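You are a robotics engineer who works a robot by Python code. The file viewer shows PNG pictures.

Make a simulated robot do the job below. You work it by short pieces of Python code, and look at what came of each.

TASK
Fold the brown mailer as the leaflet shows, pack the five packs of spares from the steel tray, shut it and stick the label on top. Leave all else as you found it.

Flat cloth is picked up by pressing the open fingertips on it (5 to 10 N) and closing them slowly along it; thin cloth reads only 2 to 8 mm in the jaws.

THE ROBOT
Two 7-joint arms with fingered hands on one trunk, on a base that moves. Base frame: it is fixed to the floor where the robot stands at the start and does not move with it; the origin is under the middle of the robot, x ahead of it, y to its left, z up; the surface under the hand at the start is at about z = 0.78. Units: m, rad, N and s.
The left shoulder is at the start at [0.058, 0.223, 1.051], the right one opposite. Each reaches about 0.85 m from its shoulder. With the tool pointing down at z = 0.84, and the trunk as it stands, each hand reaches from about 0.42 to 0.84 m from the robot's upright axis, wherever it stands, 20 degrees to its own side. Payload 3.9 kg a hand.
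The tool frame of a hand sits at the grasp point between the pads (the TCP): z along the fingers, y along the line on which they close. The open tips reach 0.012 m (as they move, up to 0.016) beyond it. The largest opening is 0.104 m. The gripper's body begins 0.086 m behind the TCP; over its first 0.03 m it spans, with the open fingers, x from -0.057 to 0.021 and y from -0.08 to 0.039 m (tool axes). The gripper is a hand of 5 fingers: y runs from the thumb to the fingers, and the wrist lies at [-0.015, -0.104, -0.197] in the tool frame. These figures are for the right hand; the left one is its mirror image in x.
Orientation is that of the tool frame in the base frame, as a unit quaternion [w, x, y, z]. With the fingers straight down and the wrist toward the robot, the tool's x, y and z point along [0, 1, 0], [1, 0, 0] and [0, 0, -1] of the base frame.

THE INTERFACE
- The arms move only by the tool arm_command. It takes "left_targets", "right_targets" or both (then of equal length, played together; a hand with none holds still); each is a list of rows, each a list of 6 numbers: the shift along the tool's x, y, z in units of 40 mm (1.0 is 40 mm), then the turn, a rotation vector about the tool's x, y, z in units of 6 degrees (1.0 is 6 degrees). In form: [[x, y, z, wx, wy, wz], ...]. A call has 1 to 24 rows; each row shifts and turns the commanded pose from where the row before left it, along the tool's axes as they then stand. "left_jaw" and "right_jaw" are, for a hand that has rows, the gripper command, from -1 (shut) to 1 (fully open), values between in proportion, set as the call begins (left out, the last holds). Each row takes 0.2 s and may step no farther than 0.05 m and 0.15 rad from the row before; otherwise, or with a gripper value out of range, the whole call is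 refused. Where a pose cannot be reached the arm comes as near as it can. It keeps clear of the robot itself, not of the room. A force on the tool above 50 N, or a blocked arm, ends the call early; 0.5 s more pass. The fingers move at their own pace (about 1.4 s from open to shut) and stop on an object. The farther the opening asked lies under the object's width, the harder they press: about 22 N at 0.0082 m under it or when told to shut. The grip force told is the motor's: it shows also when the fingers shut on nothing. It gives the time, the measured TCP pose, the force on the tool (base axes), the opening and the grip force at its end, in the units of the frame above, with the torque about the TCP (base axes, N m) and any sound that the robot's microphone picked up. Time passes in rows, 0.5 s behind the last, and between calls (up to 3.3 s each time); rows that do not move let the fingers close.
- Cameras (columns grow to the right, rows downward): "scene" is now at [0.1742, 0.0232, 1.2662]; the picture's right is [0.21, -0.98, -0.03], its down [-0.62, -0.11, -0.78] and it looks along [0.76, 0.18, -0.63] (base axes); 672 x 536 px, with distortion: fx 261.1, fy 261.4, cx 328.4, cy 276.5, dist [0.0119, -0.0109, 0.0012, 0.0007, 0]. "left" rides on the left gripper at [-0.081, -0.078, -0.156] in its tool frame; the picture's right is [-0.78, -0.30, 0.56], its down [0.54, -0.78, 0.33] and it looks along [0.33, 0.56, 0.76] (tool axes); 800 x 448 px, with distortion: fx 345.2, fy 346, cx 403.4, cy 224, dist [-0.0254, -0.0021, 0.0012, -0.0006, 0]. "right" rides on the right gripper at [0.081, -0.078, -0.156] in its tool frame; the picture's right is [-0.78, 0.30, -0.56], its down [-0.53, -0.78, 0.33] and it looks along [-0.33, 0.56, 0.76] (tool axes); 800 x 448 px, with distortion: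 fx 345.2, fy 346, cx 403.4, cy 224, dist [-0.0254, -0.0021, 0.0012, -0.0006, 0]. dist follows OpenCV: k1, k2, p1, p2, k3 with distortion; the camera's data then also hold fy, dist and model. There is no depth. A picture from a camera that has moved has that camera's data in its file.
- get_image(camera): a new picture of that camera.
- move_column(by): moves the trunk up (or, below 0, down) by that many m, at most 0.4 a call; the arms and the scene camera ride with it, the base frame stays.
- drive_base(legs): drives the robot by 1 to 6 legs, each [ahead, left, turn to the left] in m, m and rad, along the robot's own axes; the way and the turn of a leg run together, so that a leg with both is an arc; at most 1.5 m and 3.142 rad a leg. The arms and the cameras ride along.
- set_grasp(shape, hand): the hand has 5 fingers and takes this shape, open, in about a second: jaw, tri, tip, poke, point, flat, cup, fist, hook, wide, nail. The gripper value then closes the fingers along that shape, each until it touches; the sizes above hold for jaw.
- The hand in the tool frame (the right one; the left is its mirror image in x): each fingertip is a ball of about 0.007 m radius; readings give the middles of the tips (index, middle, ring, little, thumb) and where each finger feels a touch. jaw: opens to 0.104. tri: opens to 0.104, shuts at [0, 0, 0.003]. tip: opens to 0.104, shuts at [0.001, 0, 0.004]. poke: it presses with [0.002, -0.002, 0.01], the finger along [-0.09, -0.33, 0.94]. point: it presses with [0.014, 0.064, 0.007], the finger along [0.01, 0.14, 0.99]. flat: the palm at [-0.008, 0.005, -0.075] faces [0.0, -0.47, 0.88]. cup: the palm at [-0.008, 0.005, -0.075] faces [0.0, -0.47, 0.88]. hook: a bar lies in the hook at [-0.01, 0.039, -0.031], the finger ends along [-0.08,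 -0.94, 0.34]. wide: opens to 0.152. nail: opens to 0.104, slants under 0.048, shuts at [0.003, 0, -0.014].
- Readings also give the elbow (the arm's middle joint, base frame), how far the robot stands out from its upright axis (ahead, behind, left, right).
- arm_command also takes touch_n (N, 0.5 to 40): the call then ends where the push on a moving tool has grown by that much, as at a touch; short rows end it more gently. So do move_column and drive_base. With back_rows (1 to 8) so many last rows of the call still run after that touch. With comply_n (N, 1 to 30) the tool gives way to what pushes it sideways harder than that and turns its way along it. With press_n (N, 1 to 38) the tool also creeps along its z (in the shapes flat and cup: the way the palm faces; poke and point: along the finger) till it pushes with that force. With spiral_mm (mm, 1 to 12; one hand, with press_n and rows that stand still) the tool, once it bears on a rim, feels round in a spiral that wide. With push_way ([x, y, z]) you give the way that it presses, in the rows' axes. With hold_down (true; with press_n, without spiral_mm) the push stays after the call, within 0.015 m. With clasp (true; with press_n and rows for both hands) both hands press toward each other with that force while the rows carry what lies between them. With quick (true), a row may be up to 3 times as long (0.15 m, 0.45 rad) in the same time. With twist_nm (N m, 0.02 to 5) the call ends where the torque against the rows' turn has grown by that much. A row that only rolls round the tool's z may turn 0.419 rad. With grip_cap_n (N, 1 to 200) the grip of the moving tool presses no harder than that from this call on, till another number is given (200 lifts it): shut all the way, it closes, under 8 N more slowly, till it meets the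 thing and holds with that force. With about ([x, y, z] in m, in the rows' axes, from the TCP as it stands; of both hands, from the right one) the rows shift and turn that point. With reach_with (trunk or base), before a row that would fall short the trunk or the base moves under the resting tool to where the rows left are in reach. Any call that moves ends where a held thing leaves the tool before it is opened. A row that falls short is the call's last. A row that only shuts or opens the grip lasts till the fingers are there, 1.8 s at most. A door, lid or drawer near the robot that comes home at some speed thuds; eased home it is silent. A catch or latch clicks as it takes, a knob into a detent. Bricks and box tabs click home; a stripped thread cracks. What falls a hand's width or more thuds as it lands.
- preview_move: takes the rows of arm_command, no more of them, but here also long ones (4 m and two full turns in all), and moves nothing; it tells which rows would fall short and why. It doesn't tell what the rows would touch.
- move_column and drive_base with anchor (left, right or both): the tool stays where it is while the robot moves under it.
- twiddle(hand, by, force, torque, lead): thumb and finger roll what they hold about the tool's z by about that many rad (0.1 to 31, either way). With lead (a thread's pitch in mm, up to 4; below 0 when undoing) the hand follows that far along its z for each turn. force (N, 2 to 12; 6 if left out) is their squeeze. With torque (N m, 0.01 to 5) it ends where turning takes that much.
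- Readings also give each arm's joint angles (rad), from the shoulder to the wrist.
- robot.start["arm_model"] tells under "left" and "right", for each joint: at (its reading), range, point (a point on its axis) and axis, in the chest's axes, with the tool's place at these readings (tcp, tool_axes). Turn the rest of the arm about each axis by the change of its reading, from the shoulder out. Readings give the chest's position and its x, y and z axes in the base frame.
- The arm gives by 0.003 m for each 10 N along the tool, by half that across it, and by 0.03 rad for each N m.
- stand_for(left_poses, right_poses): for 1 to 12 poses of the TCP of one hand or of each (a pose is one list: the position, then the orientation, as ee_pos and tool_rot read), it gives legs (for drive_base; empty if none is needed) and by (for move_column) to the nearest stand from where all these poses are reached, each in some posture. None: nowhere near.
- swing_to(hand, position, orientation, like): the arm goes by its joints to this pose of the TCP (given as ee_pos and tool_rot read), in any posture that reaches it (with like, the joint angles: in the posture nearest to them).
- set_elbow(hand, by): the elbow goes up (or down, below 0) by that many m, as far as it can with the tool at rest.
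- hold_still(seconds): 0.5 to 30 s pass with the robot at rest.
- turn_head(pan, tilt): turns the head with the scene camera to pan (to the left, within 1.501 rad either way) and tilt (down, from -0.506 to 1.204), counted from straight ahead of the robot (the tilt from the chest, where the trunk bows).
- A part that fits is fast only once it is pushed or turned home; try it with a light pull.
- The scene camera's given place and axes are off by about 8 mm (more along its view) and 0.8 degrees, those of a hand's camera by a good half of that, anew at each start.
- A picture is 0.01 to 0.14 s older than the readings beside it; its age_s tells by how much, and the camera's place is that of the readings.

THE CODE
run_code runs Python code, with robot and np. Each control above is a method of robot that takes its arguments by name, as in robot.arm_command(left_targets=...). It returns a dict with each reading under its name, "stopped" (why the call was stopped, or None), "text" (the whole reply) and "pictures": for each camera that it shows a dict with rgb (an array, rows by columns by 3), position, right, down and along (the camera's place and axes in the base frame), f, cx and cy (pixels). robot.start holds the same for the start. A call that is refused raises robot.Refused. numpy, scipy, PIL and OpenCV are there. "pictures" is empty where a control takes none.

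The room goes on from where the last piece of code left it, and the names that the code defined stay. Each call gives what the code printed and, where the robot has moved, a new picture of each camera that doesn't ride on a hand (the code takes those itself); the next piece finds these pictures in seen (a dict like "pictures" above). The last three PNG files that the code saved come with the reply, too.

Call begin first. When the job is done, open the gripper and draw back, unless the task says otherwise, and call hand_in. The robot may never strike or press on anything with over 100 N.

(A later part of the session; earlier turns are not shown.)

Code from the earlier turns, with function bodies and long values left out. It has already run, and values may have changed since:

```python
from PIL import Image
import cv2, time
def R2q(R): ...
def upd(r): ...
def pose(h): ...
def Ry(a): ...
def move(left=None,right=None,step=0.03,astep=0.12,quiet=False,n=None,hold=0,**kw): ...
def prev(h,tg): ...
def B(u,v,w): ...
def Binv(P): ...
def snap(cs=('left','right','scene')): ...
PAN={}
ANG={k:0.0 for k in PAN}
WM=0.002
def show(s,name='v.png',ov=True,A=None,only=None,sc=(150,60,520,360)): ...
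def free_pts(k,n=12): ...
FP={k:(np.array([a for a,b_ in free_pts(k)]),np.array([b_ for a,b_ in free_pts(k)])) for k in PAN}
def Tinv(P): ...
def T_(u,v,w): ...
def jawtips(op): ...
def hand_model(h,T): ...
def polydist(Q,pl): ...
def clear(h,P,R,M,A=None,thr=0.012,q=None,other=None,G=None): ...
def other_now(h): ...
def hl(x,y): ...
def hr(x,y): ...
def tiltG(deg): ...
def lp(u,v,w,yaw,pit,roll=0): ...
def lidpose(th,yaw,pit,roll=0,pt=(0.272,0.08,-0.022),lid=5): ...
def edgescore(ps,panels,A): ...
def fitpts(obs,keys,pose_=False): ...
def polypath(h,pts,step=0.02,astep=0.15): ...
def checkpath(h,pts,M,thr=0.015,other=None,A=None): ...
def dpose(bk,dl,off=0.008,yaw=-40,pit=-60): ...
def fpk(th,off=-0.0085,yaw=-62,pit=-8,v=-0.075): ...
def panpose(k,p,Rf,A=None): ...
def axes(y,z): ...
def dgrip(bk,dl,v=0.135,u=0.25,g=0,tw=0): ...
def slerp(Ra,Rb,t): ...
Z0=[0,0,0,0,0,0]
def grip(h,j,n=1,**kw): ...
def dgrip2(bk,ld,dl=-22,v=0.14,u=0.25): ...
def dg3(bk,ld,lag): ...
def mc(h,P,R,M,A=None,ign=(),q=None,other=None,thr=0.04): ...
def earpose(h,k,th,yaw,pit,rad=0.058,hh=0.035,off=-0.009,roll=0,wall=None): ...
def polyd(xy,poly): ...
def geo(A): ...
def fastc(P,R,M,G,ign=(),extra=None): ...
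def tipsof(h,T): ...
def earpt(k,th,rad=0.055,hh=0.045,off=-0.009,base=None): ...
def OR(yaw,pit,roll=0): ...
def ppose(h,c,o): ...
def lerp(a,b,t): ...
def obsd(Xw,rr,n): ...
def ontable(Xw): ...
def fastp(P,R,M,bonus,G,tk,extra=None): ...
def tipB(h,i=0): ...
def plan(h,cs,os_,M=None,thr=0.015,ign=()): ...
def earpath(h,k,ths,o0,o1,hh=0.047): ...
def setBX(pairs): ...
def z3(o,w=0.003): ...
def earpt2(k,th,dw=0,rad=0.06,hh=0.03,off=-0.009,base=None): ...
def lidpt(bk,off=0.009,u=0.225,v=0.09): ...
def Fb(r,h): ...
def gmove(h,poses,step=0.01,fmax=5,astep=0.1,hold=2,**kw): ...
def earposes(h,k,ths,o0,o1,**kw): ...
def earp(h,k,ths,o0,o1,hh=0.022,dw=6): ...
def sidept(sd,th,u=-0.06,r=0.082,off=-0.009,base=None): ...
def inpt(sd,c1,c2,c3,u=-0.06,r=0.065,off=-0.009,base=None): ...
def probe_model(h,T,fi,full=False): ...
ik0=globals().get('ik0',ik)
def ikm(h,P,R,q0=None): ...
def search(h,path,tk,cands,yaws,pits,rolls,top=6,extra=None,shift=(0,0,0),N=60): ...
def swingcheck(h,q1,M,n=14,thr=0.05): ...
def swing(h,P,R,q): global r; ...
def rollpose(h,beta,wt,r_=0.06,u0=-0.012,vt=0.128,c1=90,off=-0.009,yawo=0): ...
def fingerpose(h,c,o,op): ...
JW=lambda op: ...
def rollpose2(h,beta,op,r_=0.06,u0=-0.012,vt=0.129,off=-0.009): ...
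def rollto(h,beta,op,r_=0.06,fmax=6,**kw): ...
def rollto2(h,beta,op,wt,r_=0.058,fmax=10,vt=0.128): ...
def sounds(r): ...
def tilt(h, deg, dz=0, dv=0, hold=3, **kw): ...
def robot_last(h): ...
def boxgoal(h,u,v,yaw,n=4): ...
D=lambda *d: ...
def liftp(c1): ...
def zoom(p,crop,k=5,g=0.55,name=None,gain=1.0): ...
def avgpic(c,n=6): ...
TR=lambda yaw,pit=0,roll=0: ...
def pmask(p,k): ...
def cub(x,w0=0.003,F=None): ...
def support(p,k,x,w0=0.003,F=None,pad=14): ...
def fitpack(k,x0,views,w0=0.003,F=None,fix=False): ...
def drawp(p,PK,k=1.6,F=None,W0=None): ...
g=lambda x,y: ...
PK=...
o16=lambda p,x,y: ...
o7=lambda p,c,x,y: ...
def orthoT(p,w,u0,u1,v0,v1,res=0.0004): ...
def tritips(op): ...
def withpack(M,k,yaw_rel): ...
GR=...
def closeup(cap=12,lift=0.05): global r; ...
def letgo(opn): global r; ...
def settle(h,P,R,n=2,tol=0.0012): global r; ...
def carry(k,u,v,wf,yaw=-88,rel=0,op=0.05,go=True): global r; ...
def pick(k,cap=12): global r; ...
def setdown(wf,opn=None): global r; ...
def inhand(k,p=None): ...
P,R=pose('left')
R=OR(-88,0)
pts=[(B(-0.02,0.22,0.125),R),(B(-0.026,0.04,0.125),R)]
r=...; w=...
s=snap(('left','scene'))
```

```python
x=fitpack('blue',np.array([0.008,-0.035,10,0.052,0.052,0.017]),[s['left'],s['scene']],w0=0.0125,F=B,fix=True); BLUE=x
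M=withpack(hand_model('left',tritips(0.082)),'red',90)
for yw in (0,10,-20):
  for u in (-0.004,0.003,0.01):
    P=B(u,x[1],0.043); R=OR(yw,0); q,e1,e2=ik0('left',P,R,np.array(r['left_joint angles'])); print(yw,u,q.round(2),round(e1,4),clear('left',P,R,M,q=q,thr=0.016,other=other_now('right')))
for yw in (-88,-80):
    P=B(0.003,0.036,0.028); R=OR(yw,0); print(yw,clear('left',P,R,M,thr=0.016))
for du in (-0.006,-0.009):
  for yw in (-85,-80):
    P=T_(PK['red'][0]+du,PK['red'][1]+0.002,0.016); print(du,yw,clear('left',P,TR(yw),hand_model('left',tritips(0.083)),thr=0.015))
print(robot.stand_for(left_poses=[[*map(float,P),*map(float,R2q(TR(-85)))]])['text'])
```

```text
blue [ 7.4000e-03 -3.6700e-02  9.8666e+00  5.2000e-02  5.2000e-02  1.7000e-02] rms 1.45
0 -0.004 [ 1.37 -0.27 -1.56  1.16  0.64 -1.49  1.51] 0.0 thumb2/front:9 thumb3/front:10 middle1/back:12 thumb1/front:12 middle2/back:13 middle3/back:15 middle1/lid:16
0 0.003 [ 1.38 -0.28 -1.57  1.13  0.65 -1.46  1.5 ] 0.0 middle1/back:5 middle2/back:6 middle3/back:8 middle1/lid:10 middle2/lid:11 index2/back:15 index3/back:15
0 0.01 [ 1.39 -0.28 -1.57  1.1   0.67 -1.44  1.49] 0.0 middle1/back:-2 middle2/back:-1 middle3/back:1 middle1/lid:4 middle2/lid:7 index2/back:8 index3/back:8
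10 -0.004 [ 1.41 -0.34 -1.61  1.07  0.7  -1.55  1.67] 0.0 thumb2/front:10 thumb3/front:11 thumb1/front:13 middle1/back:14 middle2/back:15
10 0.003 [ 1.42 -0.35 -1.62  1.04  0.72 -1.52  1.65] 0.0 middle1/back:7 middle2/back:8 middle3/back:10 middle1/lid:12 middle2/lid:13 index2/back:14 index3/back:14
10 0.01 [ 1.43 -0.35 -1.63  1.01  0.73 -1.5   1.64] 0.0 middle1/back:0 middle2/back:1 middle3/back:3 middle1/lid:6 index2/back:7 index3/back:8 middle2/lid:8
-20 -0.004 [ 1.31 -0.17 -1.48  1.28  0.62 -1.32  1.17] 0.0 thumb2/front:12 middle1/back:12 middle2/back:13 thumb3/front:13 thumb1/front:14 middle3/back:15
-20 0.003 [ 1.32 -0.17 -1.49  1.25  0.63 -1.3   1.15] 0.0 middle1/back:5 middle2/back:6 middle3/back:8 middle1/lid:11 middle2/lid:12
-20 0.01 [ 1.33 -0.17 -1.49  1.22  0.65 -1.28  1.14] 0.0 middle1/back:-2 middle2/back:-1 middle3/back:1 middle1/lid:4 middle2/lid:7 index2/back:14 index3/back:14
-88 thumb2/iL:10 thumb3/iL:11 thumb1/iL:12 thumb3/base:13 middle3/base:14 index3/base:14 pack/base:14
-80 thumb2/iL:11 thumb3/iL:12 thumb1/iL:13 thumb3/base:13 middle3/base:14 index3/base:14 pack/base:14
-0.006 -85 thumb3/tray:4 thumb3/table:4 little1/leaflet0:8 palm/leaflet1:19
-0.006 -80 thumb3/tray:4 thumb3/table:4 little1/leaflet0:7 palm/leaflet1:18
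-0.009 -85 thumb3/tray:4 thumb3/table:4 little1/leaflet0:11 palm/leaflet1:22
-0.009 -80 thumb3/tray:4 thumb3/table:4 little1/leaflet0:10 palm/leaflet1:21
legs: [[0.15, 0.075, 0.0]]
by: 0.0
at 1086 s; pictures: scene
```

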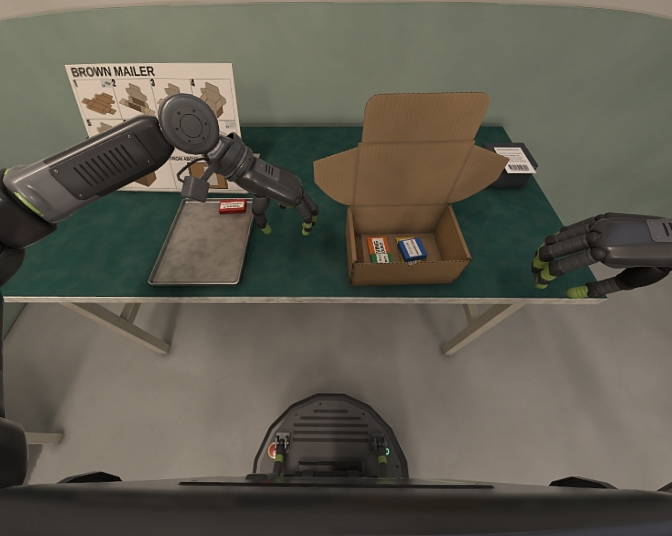

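```python
P,R=pose('right'); r=move(right=[(T_(-0.10,-0.28,0.2),R)],step=0.035,quiet=True)
r=move(left=[(T_(0.10,0.38,0.12),TR(-85))],step=0.035,quiet=True,left_jaw=JW(0.083))
r=upd(robot.drive_base(legs=[[0.05,0.02,0]])); print(r['stopped'],Tinv([*r['robot x, y, heading'][:2],0]).round(3))
Pp=T_(PK['red'][0]-0.006,PK['red'][1]+0.002,0.016)
prev('left',[(Pp+[0,0,0.04],TR(-85)),(Pp,TR(-85))])
r=move(left=[(T_(0.24,0.47,0.06),TR(-85))],step=0.03,quiet=True,hold=2)
p=snap(('left',))['left']; x=fitpack('red',PK['red'],[p],fix=True); Image.fromarray(drawp(p,{'red':PK['red']},2)).save('a.png')
```

```text
None [-0.336  0.182 -0.78 ]
every row is in reach
left fingertips at the last pose, as now bent (base frame): [[0.644, 0.601, 0.793], [0.662, 0.599, 0.793], [0.683, 0.653, 0.853], [0.694, 0.653, 0.859], [0.661, 0.698, 0.794]]
red [2.76900e-01 4.34100e-01 9.60112e+01 6.95000e-02 4.04000e-02 1.28000e-02] rms 1.02
at 1092 s; pictures: scene, a.png
```

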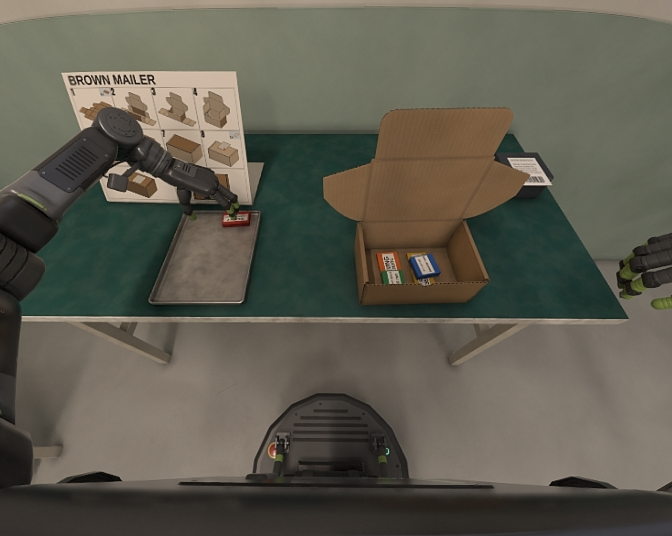

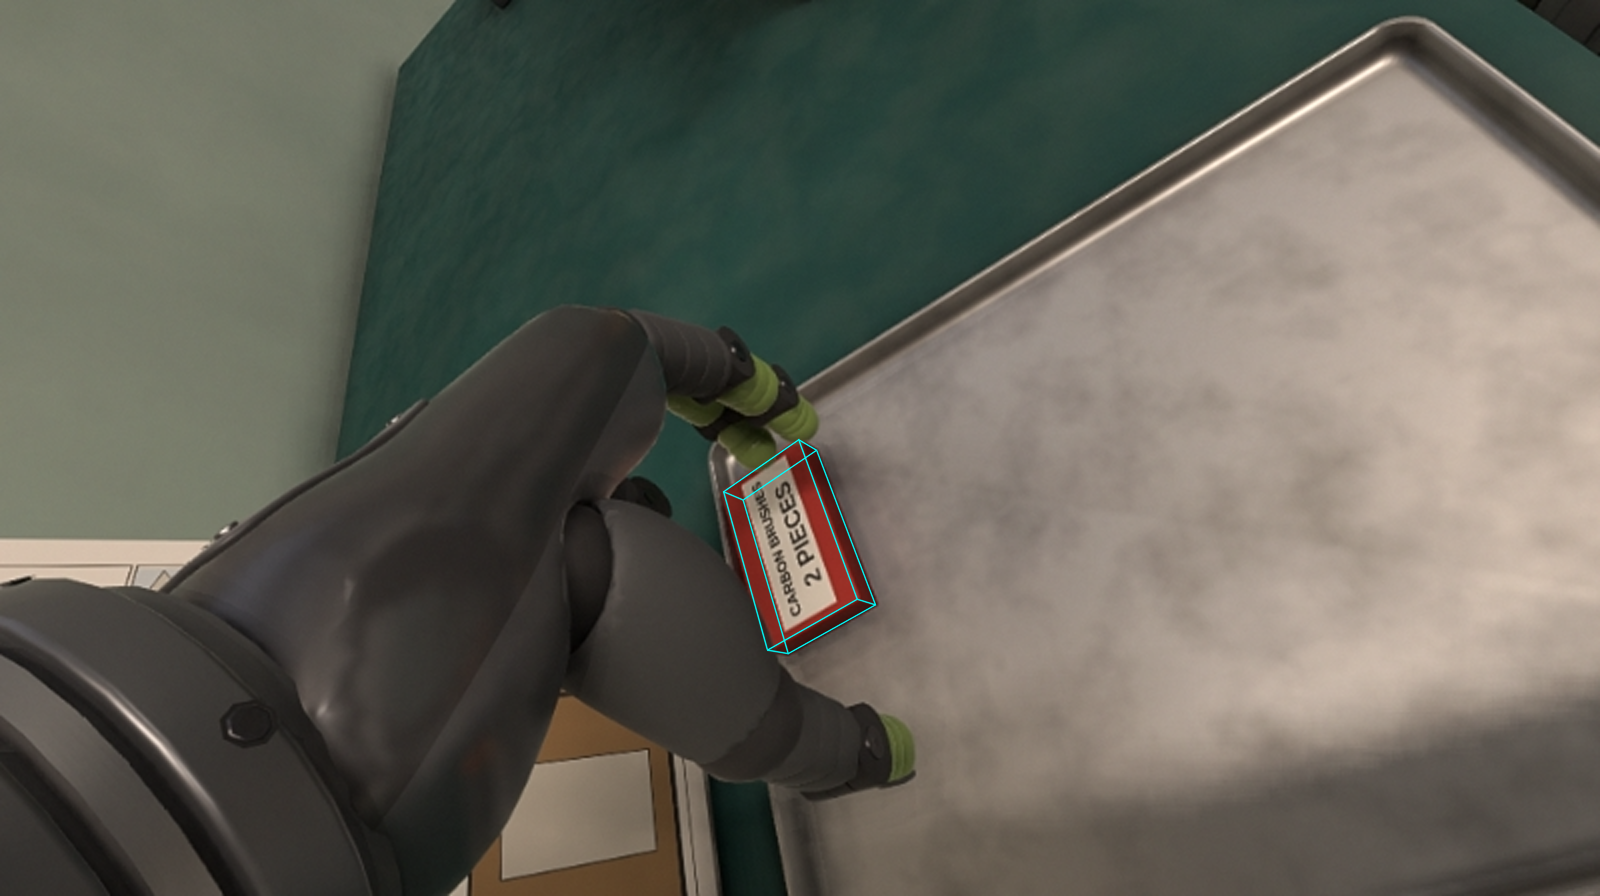

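```python
GR['red']=(-85,0.083,(-0.005,0.0015))
w=pick('red')
if w<0.0178:
    r=upd(robot.arm_command(left_targets=[Z0]*3,press_n=2)); 
    r=upd(robot.arm_command(left_targets=[Z0]*7,press_n=2,left_jaw=-1,grip_cap_n=8)); print(Tinv(pose('left')[0]).round(4),r.get('left_touch'),r['left_opening'],r['left_finger_force'])
    P,R=pose('left'); r=move(left=[(P+[0,0,0.008]+D(-0.002,0,0),R),(P+[0,0,0.022]+D(-0.06,0.01,0),R)],step=0.006,quiet=True,hold=6); print(r['stopped'],r.get('left_touch'),r['left_opening'],r['left_finger_force'],r.get('left_mean force'))
s=snap(('left',)); show(s,'v.png',ov=False)
```

```text
err [-0.0003  0.0018  0.0002] 0.0824 None
stopped True [ 0.0018 -0.0005  0.0147] [None, [0.0118, 0.05, 0.0118], None, None, None]
[0.2737 0.4345 0.0151] [[-0.0088, 0.0337, 0.0039], [0.0091, 0.0351, 0.0072], None, None, [0.0006, -0.0366, 0.0029]] 0.0647 8.1
None [[-0.0092, 0.0327, 0.0036], [0.0088, 0.0334, 0.0042], None, None, [-0.0001, -0.0369, 0.0038]] 0.0652 8.3 [0.1, 0.0, -0.26]
at 1105 s; pictures: scene, v.png
```

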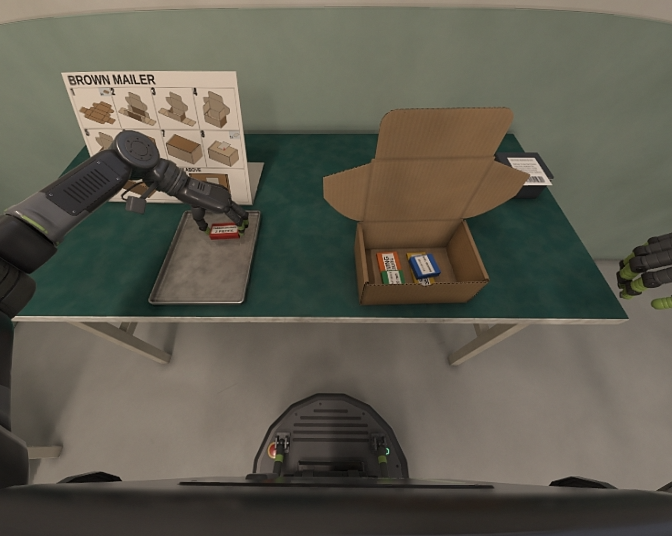

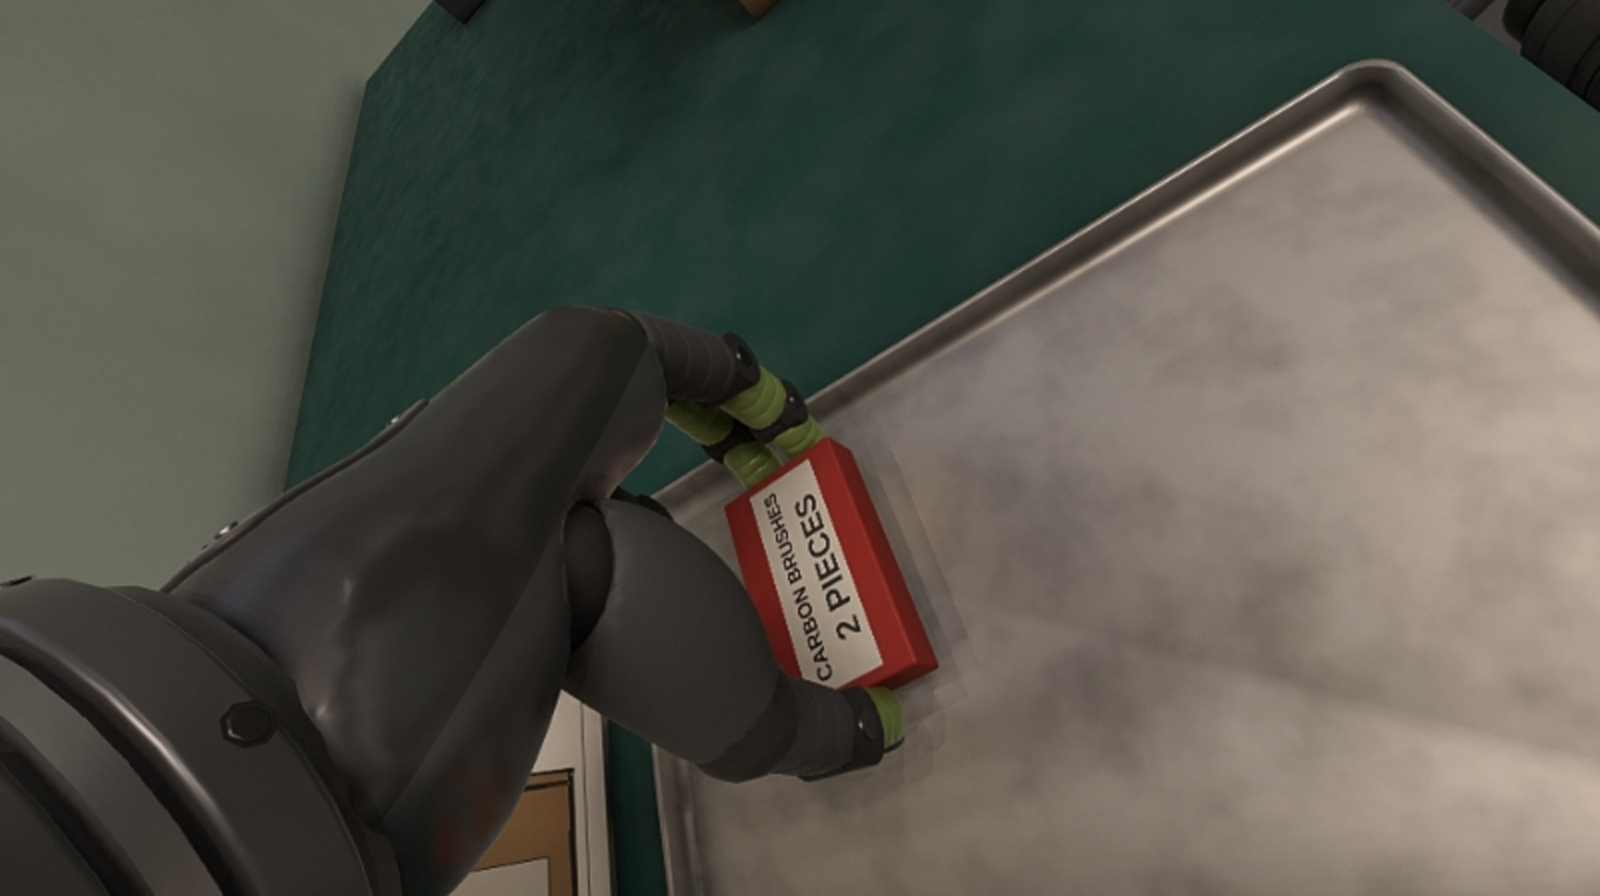

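```python
M=withpack(hand_model('left',tritips(0.068)),'red',90)
pts=[(B(-0.01,0.33,0.06),OR(-60)) if False else (B(-0.01,0.33,0.06),OR(-60,0)),(B(-0.025,0.22,0.13),OR(-30,0)),(B(-0.02,0.05,0.135),OR(-5,0)),(B(-0.004,-0.039,0.135),OR(3,0)),(B(-0.003,-0.039,0.06),OR(3,0))]
checkpath('left',pts,M,thr=0.012,other=other_now('right'))
prev('left',pts)
```

```text
path checked, 0 remarks; end q [ 1.34 -0.35 -1.52  1.24  0.6  -1.66  1.61]
every row is in reach
left fingertips at the last pose, as now bent (base frame): [[0.457, 0.196, 0.835], [0.459, 0.214, 0.835], [0.418, 0.234, 0.904], [0.417, 0.246, 0.909], [0.378, 0.212, 0.836]]
at 1105 s; pictures: scene
```

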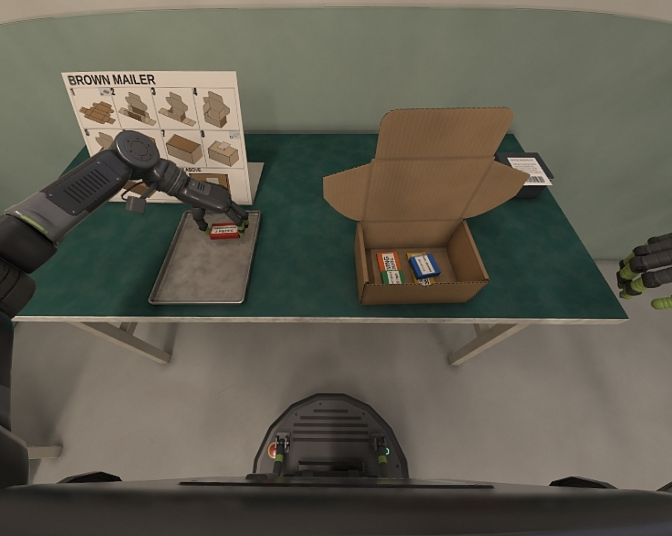

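```python
r=move(left=pts[:4],step=0.022,astep=0.08,quiet=True,hold=1); print(r['stopped'],r['left_opening'],sounds(r))
if not r['stopped']:
    print(settle('left',*pts[3]))
    r=move(left=pts[4:],step=0.012,touch_n=3,quiet=True,hold=1); print(r['stopped'],Binv(pose('left')[0]).round(4))
    if not r['stopped']:
        ok,w=setdown(0.031)
        if ok and w<0.05:
            r=upd(robot.arm_command(left_targets=[Z0]*3,left_jaw=JW(0.079),grip_cap_n=200)); print(r['left_opening'],sounds(r))
            P,R=pose('left'); b=Binv(P)
            r=move(left=[(B(b[0],b[1],0.135),R)],step=0.015,touch_n=3,quiet=True); print(r['stopped'])
            if not r['stopped']: r=move(left=[(B(-0.07,0.17,0.15),OR(-45,0))],step=0.03,quiet=True,hold=1)
s=snap(('left','scene')); show(s,'v.png',sc=(150,60,520,360))
```

```text
None 0.0635 []
[ 0.0007 -0.0008 -0.0003]
None [-0.004  -0.0407  0.0615]
touch True 0.0413 0.0639 [ 0.6  0.8 -0.3]
0.0775 []
None
at 1128 s; pictures: scene, s_v.png, v.png
```

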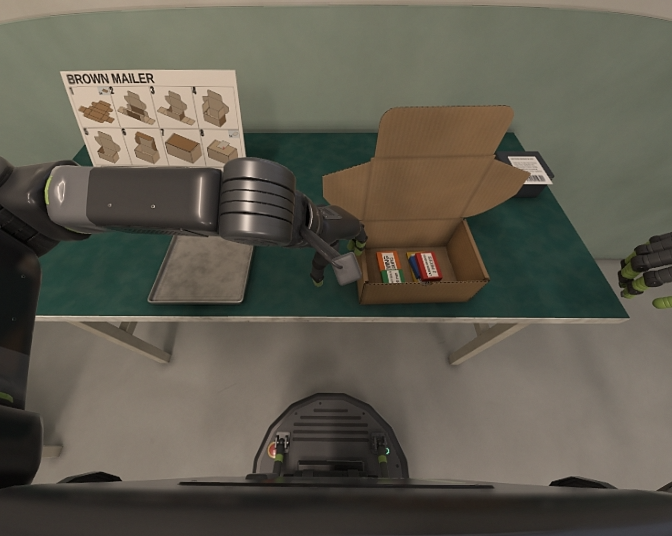

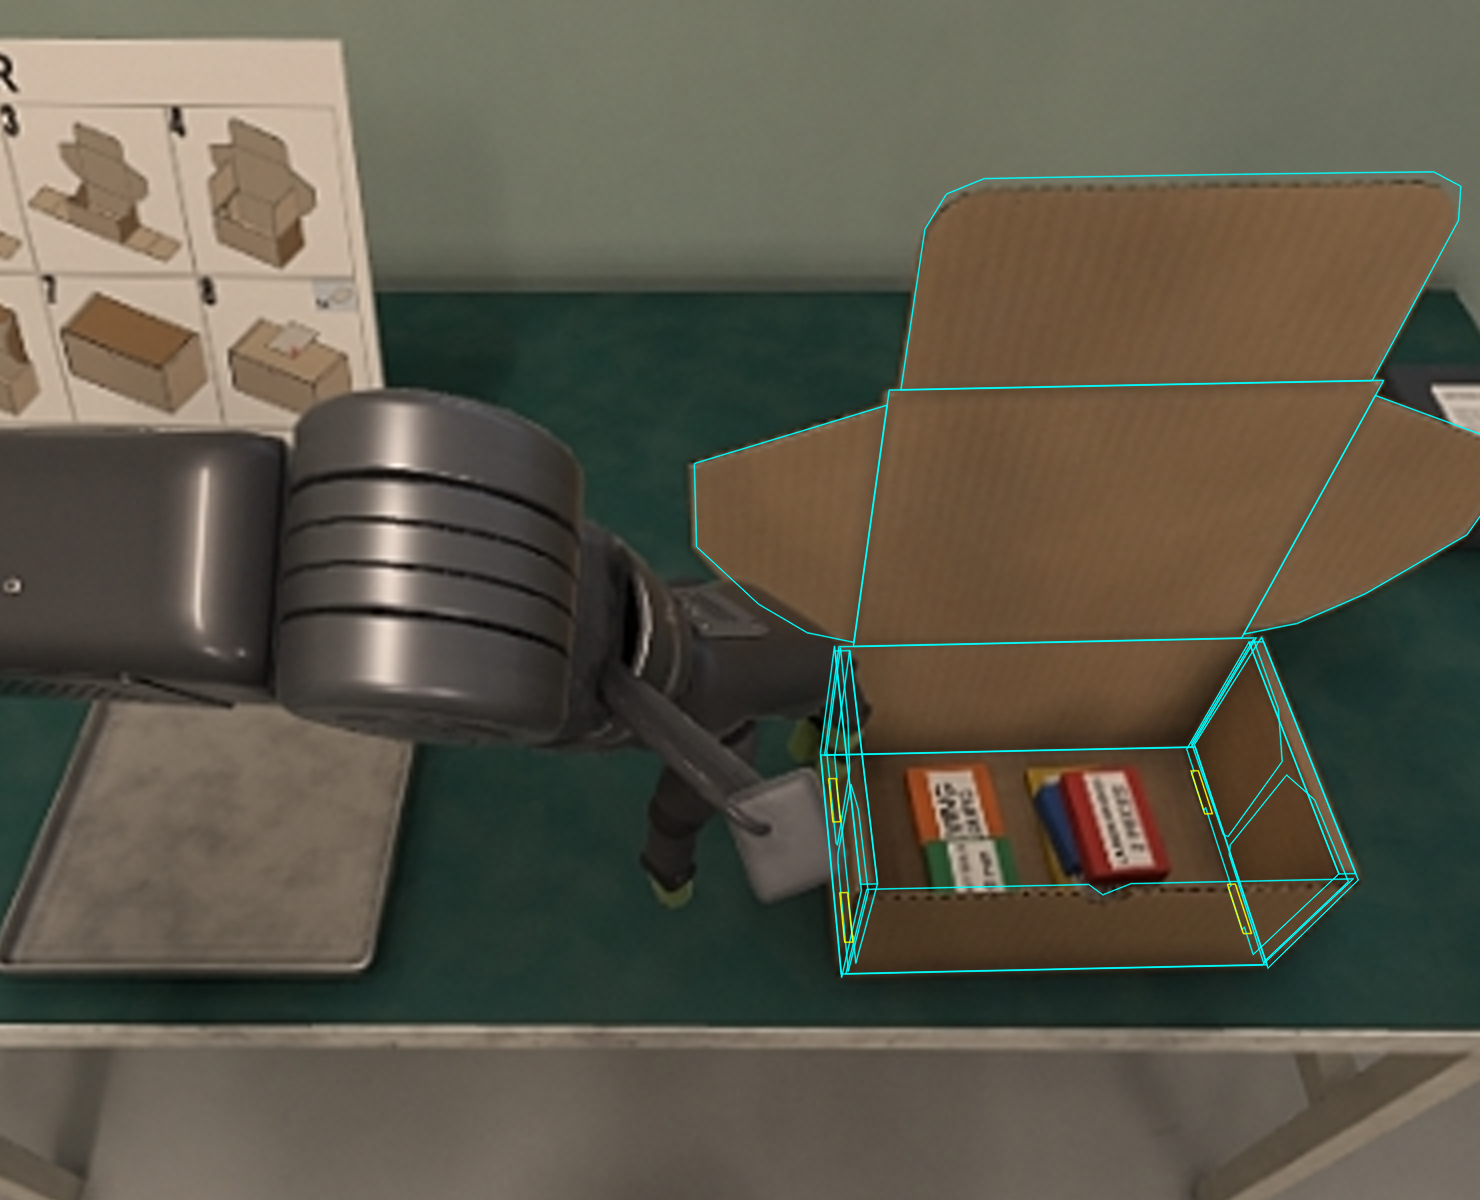

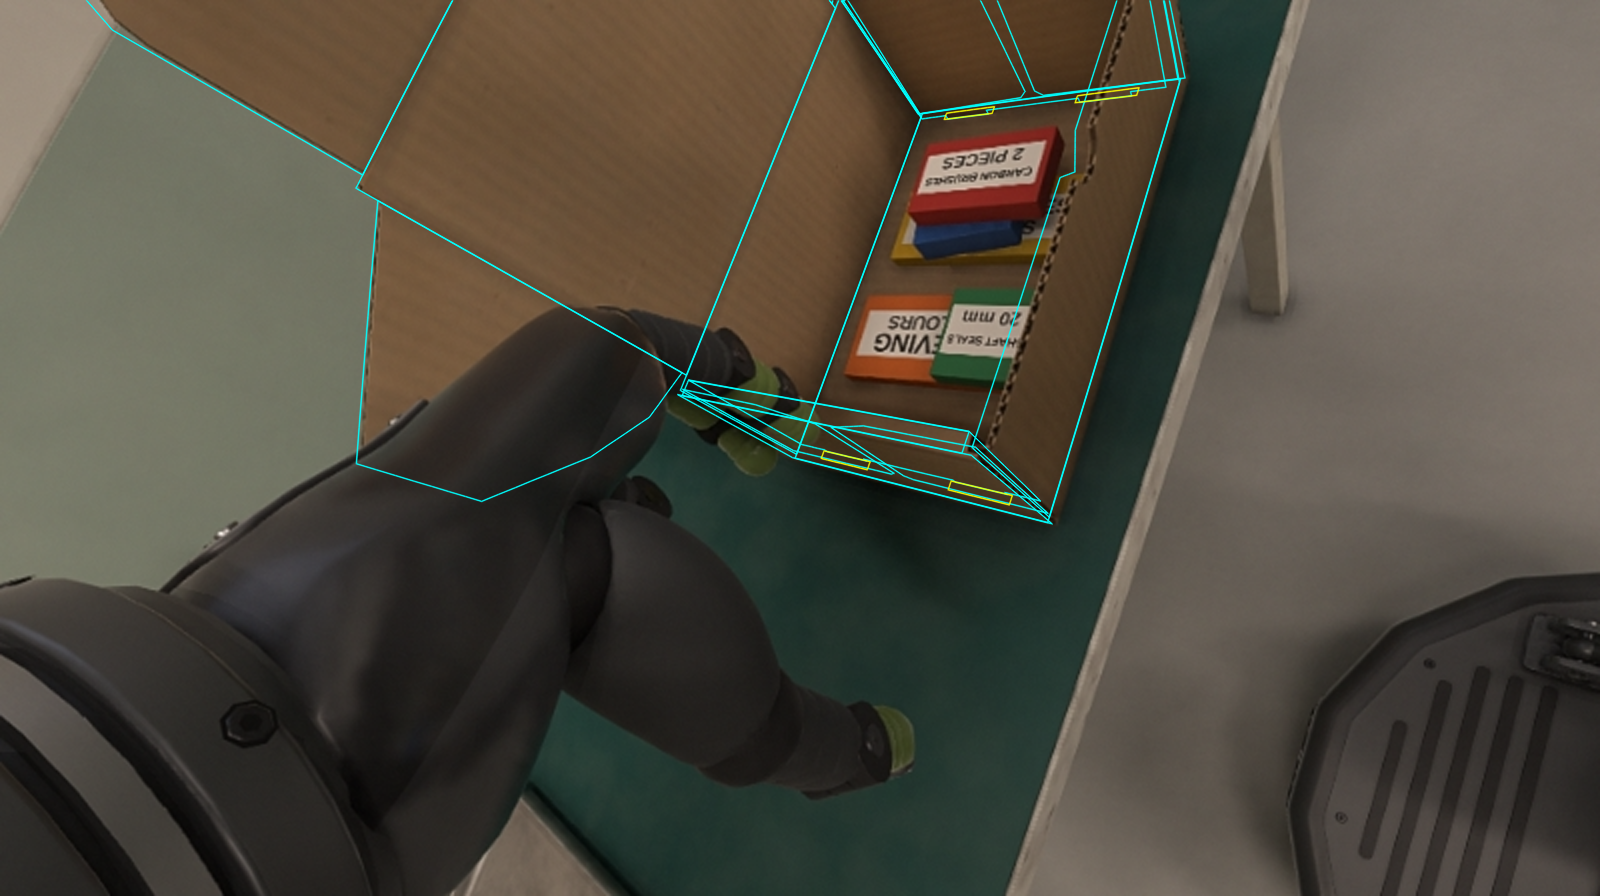

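```python
r=move(left=[(T_(-0.02,0.50,0.22),TR(-55,-10))],step=0.04,quiet=True)
r=upd(robot.drive_base(legs=[[-0.02,-0.18,0]])); print(r['stopped'],Tinv([*r['robot x, y, heading'][:2],0]).round(3),r['robot x, y, heading'])
r=upd(robot.turn_head(pan=0.0,tilt=0.9))
r=upd(robot.set_grasp(shape='jaw',hand='left'))
print(Tinv(pose('left')[0]).round(3),Tinv(pose('right')[0]).round(3),np.round(r['left_joint angles'],2),np.round(r['right_joint angles'],2))
s=snap(); show(s,'v.png',sc=(150,60,520,360))
```

```text
None [-0.354 -0.007 -0.78 ] [-0.0341, 0.3176, -0.175]
[-0.038  0.313  0.219] [-0.072 -0.446  0.2  ] [ 1.58  1.82 -1.3   2.23  2.17 -1.02 -0.64] [ 2.39  1.91 -1.96  1.83 -0.94  1.62  2.03]
at 1135 s; pictures: scene, s_v.png, v.png
```

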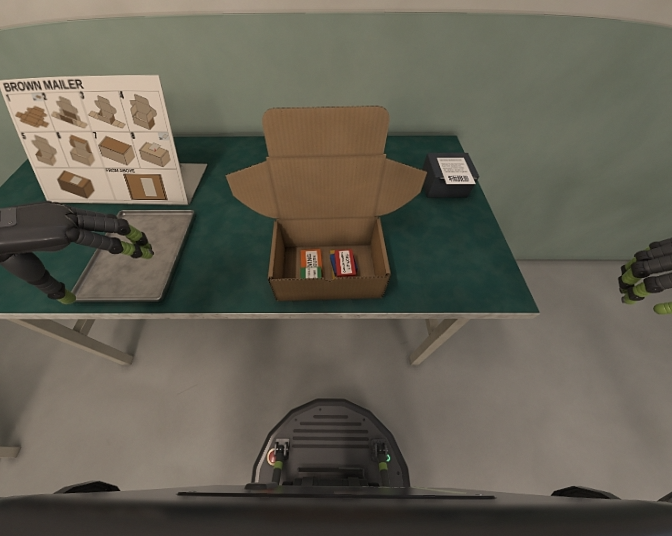

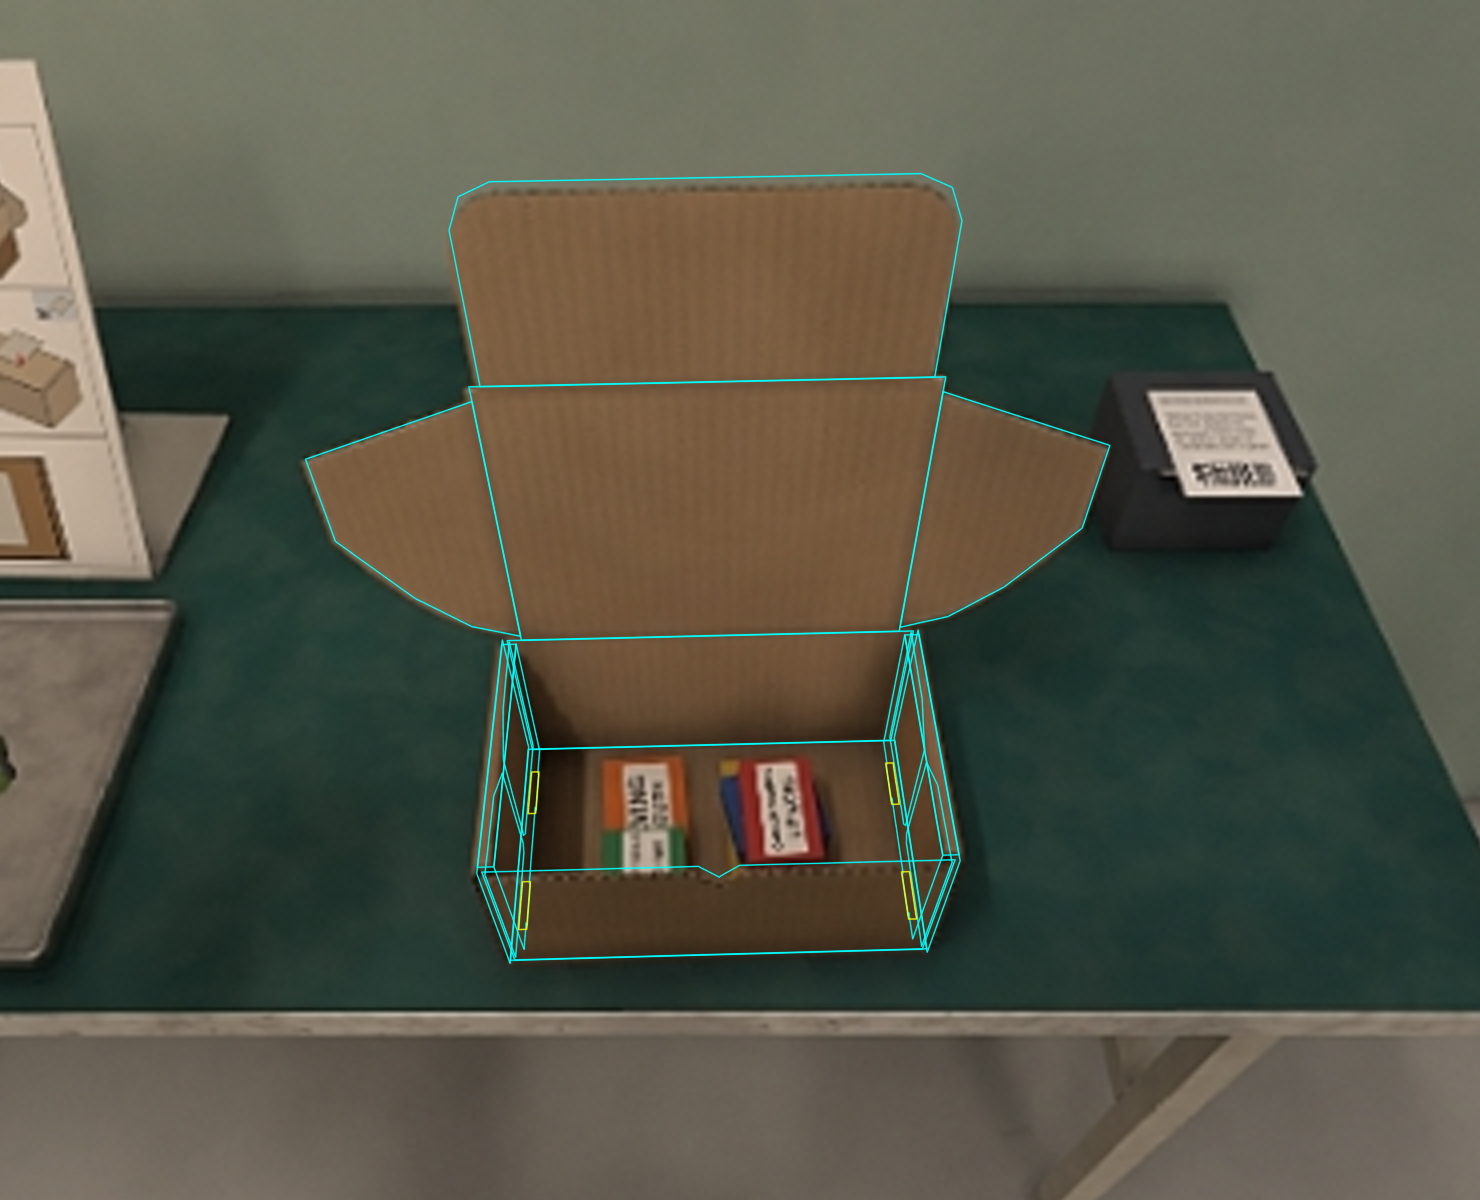

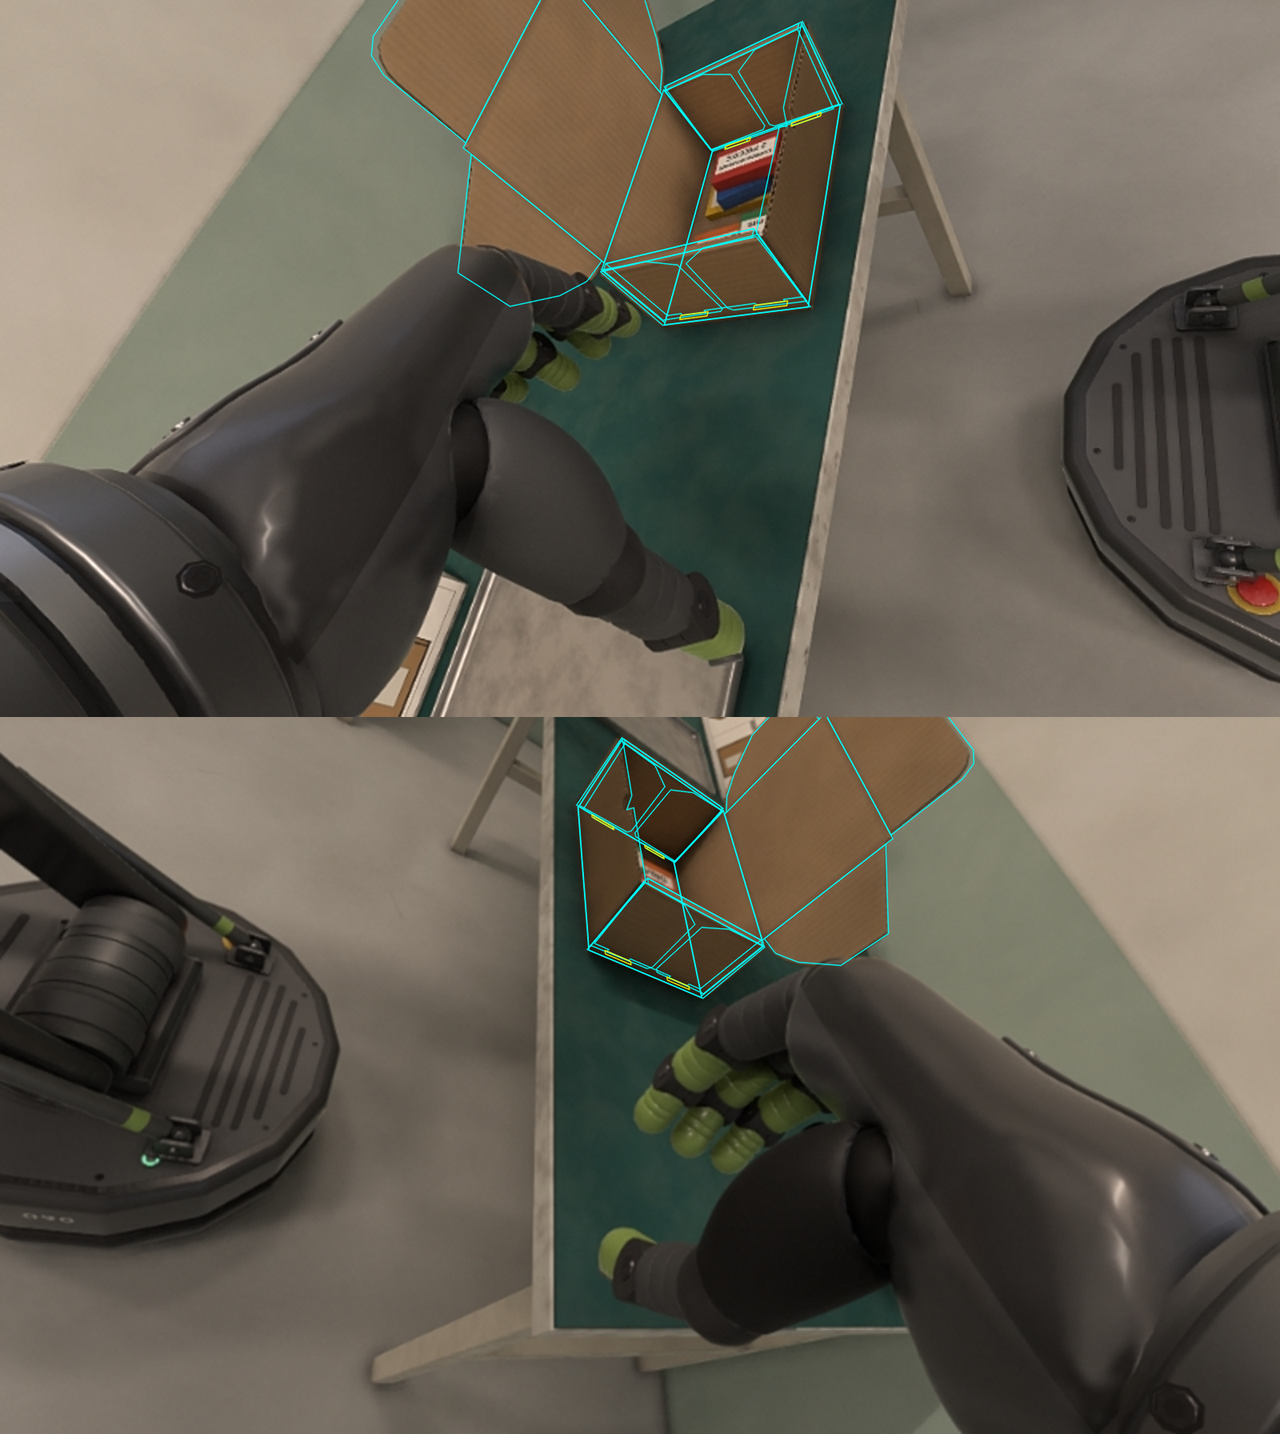

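```python
PAN['tuck']=('lid',(0.32,0),(1,0),[(0.32,0.102),(0.379,0.102),(0.393,0.096),(0.399,0.082),(0.399,-0.082),(0.393,-0.096),(0.379,-0.102),(0.32,-0.102)])
FP['tuck']=free_pts('tuck')
def tuckpose(phi,lead=0,psi=-1.5,rr=0.058,v=0.078,out=0):
    A=dict(ANG,tuck=phi,lid=psi); Rf=Ry(-lead)@axes((0,0,-1),(0,-1,0))
    return panpose('tuck',(0.32+rr,v+out,WM),Rf,A),A
def chk(h,seq,M,q0,thr=0.012,other=None):
    qq=np.array(q0,float)
    for lab,(P,R),A in seq:
        qq,e1,e2=ik0(h,P,R,qq); print(' ',lab,qq.round(2),'IK! %.3f %.2f'%(e1,e2) if e1>0.001 or e2>0.01 else '',clear(h,P,R,M,A,q=qq,thr=thr,other=other))
    return qq
MJ0=hand_model('left',jawtips(0.003))
seq=[(p_,*tuckpose(p_,min(12,p_))) for p_ in (0,20,40,60,80,100)]
print(seq[0][1][1].round(2),seq[-1][1][1].round(2))
for q0 in (r['left_joint angles'],[1.2,1.1,-1.7,1.7,0.25,0.95,0.9]):
    print('branch'); chk('left',seq,MJ0,q0)
```

```text
[[-0.05  0.99 -0.14]
 [ 0.01 -0.14 -0.99]
 [-1.   -0.05  0.  ]] [[ 0.94 -0.32 -0.14]
 [-0.13  0.04 -0.99]
 [ 0.33  0.95  0.  ]]
branch
  0 [ 1.45  1.01 -1.44  1.83  2.83 -0.07  0.23]  thumb3/tuck:-0 middle3/tuck:0 index3/tuck:0 ring3/tuck:1 little3/tuck:3 index2/tuck:8 little2/tuck:9
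  20 [ 0.79  0.79 -0.68  1.79  2.74 -0.29 -0.46]  index3/tuck:-1 thumb3/tuck:-0 middle3/tuck:2 index2/tuck:6 ring3/tuck:7 little3/tuck:11 thumb2/tuck:12
  40 [ 0.63  0.62 -0.46  1.71  2.71 -0.56 -0.84]  index3/tuck:-1 thumb3/tuck:-0 middle3/tuck:2 index2/tuck:6 ring3/tuck:7 little3/tuck:11 thumb2/tuck:12
  60 [ 0.6   0.48 -0.35  1.58  2.7  -0.87 -1.18]  index3/tuck:-1 thumb3/tuck:-0 middle3/tuck:2 index2/tuck:6 ring3/tuck:7 little3/tuck:11 thumb2/tuck:12
  80 [ 0.64  0.39 -0.31  1.41  2.68 -1.19 -1.49]  index3/tuck:-1 thumb3/tuck:-0 middle3/tuck:2 index2/tuck:6 ring3/tuck:7 palm/dL:10 little3/tuck:11
  100 [ 0.73  0.33 -0.3   1.21  2.63 -1.5  -1.78]  index3/tuck:-1 thumb3/tuck:-0 palm/dL:0 wrist/dL:1 middle3/tuck:2 index2/tuck:6 ring3/tuck:7
branch
  0 [ 1.7   1.   -1.77  1.83  1.11  0.15  2.05]  thumb3/tuck:-0 middle3/tuck:0 index3/tuck:0 ring3/tuck:1 little3/tuck:3 index2/tuck:8 little2/tuck:9
  20 [ 1.43  0.99 -1.59  1.79  1.12  0.49  1.45]  index3/tuck:-1 thumb3/tuck:-0 middle3/tuck:2 index2/tuck:6 ring3/tuck:7 little3/tuck:11 thumb2/tuck:12
  40 [ 1.34  0.95 -1.57  1.71  0.97  0.75  1.25]  index3/tuck:-1 thumb3/tuck:-0 middle3/tuck:2 index2/tuck:6 ring3/tuck:7 little3/tuck:11 thumb2/tuck:12
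  60 [ 1.29  0.88 -1.56  1.58  0.8   1.01  1.08]  index3/tuck:-1 thumb3/tuck:-0 middle3/tuck:2 index2/tuck:6 ring3/tuck:7 little3/tuck:11 thumb2/tuck:12
  80 [ 1.27  0.79 -1.55  1.41  0.64  1.25  0.91]  index3/tuck:-1 thumb3/tuck:-0 middle3/tuck:2 index2/tuck:6 ring3/tuck:7 palm/dL:10 little3/tuck:11
  100 [ 1.27  0.69 -1.54  1.21  0.47  1.48  0.72]  index3/tuck:-1 thumb3/tuck:-0 palm/dL:0 wrist/dL:1 middle3/tuck:2 index2/tuck:6 ring3/tuck:7
at 1135 s; pictures: none, as the robot has not moved
```

```python
def tuckpose(phi,lead=0,gam=0,psi=-1.5,rr=0.058,v=0.078,out=0):
    A=dict(ANG,tuck=phi,lid=psi); g=np.radians(gam); z=np.array([-np.sin(g),-np.cos(g),0]); Rf=Ry(-lead)@axes((0,0,-1),z)
    return panpose('tuck',np.array([0.32+rr,v,WM])-out*z,Rf,A),A
for gam in (25,45):
    seq=[(p_,*tuckpose(p_,min(10,p_),gam)) for p_ in (0,25,50,75,100)]
    for q0 in (r['left_joint angles'],[1.2,1.1,-1.7,1.7,0.25,0.95,0.9]):
        print('gam',gam); chk('left',seq,MJ0,q0,thr=0.02)
```

```text
gam 25
  0 [ 2.29  0.85 -2.31  1.82  2.81 -0.11  0.43]  thumb3/tuck:-0 index3/tuck:0 middle3/tuck:0 ring3/tuck:1 little3/tuck:4 index2/tuck:8 thumb2/tuck:12
  25 [ 2.    1.02 -2.11  2.02  2.12  0.37  0.41]  index3/tuck:-1 thumb3/tuck:-1 middle3/tuck:2 ring3/tuck:5 index2/tuck:6 little3/tuck:9 thumb2/tuck:13
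  50 [ 1.83  1.01 -2.14  2.01  1.71  0.76  0.32]  index3/tuck:-1 thumb3/tuck:-1 middle3/tuck:2 ring3/tuck:5 index2/tuck:6 little3/tuck:9 thumb2/tuck:13
  75 [ 1.67  0.91 -2.15  1.85  1.38  1.13  0.18]  index3/tuck:-1 thumb3/tuck:-1 middle3/tuck:2 ring3/tuck:5 index2/tuck:6 little3/tuck:9 thumb2/tuck:13
  100 [ 1.54  0.77 -2.13  1.57  1.12  1.45  0.02]  index3/tuck:-1 thumb3/tuck:-1 middle3/tuck:2 ring3/tuck:5 index2/tuck:6 little3/tuck:9 thumb2/tuck:13
gam 25
  0 [ 1.69  0.98 -1.49  1.82  1.64 -0.48  1.32]  thumb3/tuck:-0 index3/tuck:0 middle3/tuck:0 ring3/tuck:1 little3/tuck:4 index2/tuck:8 thumb2/tuck:12
  25 [ 1.01  0.98 -0.88  2.02  0.82 -0.25  1.35]  index3/tuck:-1 thumb3/tuck:-1 middle3/tuck:2 ring3/tuck:5 index2/tuck:6 little3/tuck:9 thumb2/tuck:13
  50 [ 0.68  0.88 -0.67  2.01  0.58  0.07  1.05]  index3/tuck:-1 thumb3/tuck:-1 middle3/tuck:2 ring3/tuck:5 index2/tuck:6 little3/tuck:9 thumb2/tuck:13
  75 [ 0.59  0.79 -0.69  1.85  0.37  0.53  0.83]  index3/tuck:-1 thumb3/tuck:-1 middle3/tuck:2 ring3/tuck:5 index2/tuck:6 little3/tuck:9 thumb2/tuck:13
  100 [ 0.64  0.67 -0.73  1.57  0.17  0.99  0.63]  index3/tuck:-1 thumb3/tuck:-1 middle3/tuck:2 ring3/tuck:5 index2/tuck:6 little3/tuck:9 thumb2/tuck:13
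gam 45
  0 [ 1.73  0.86 -1.36  1.77  1.49 -0.91  1.3 ]  thumb3/tuck:-0 index3/tuck:0 middle3/tuck:0 ring3/tuck:1 index2/tuck:8 little3/tuck:10 thumb2/tuck:12
  25 [ 1.31  0.99 -1.1   2.15  0.56 -0.67  1.58]  thumb3/tuck:-1 index3/tuck:-0 middle3/tuck:2 ring3/tuck:4 index2/tuck:6 little3/tuck:12 thumb2/tuck:14
  50 [ 0.72  0.89 -0.72  2.23 -0.15 -0.46  1.59]  thumb3/tuck:-1 index3/tuck:-0 middle3/tuck:2 ring3/tuck:4 index2/tuck:6 little3/tuck:12 thumb2/tuck:14
  75 [ 0.28  0.48 -0.32  2.08 -0.41  0.13  1.17]  thumb3/tuck:-1 index3/tuck:-0 middle3/tuck:2 ring3/tuck:4 index2/tuck:6 little3/tuck:12 thumb2/tuck:14
  100 [ 0.26  0.25 -0.2   1.76 -0.38  0.79  0.77]  thumb3/tuck:-1 index3/tuck:-0 middle3/tuck:2 ring3/tuck:4 index2/tuck:6 little3/tuck:12 thumb2/tuck:14
gam 45
  0 [ 1.89  0.87 -1.58  1.77  1.57 -0.79  1.31]  thumb3/tuck:-0 index3/tuck:0 middle3/tuck:0 ring3/tuck:1 index2/tuck:8 little3/tuck:10 thumb2/tuck:12
  25 [ 1.43  1.02 -1.25  2.15  0.51 -0.63  1.68]  thumb3/tuck:-1 index3/tuck:-0 middle3/tuck:2 ring3/tuck:4 index2/tuck:6 little3/tuck:12 thumb2/tuck:14
  50 [ 0.83  0.95 -0.86  2.23 -0.3  -0.48  1.8 ]  thumb3/tuck:-1 index3/tuck:-0 middle3/tuck:2 ring3/tuck:4 index2/tuck:6 little3/tuck:12 thumb2/tuck:14
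  75 [ 0.27  0.46 -0.3   2.08 -0.56  0.14  1.31]  thumb3/tuck:-1 index3/tuck:-0 middle3/tuck:2 ring3/tuck:4 index2/tuck:6 little3/tuck:12 thumb2/tuck:14
  100 [ 0.25  0.19 -0.15  1.76 -0.48  0.81  0.85]  thumb3/tuck:-1 index3/tuck:-0 middle3/tuck:2 ring3/tuck:4 index2/tuck:6 little3/tuck:12 thumb2/tuck:14
at 1135 s; pictures: none, as the robot has not moved
```

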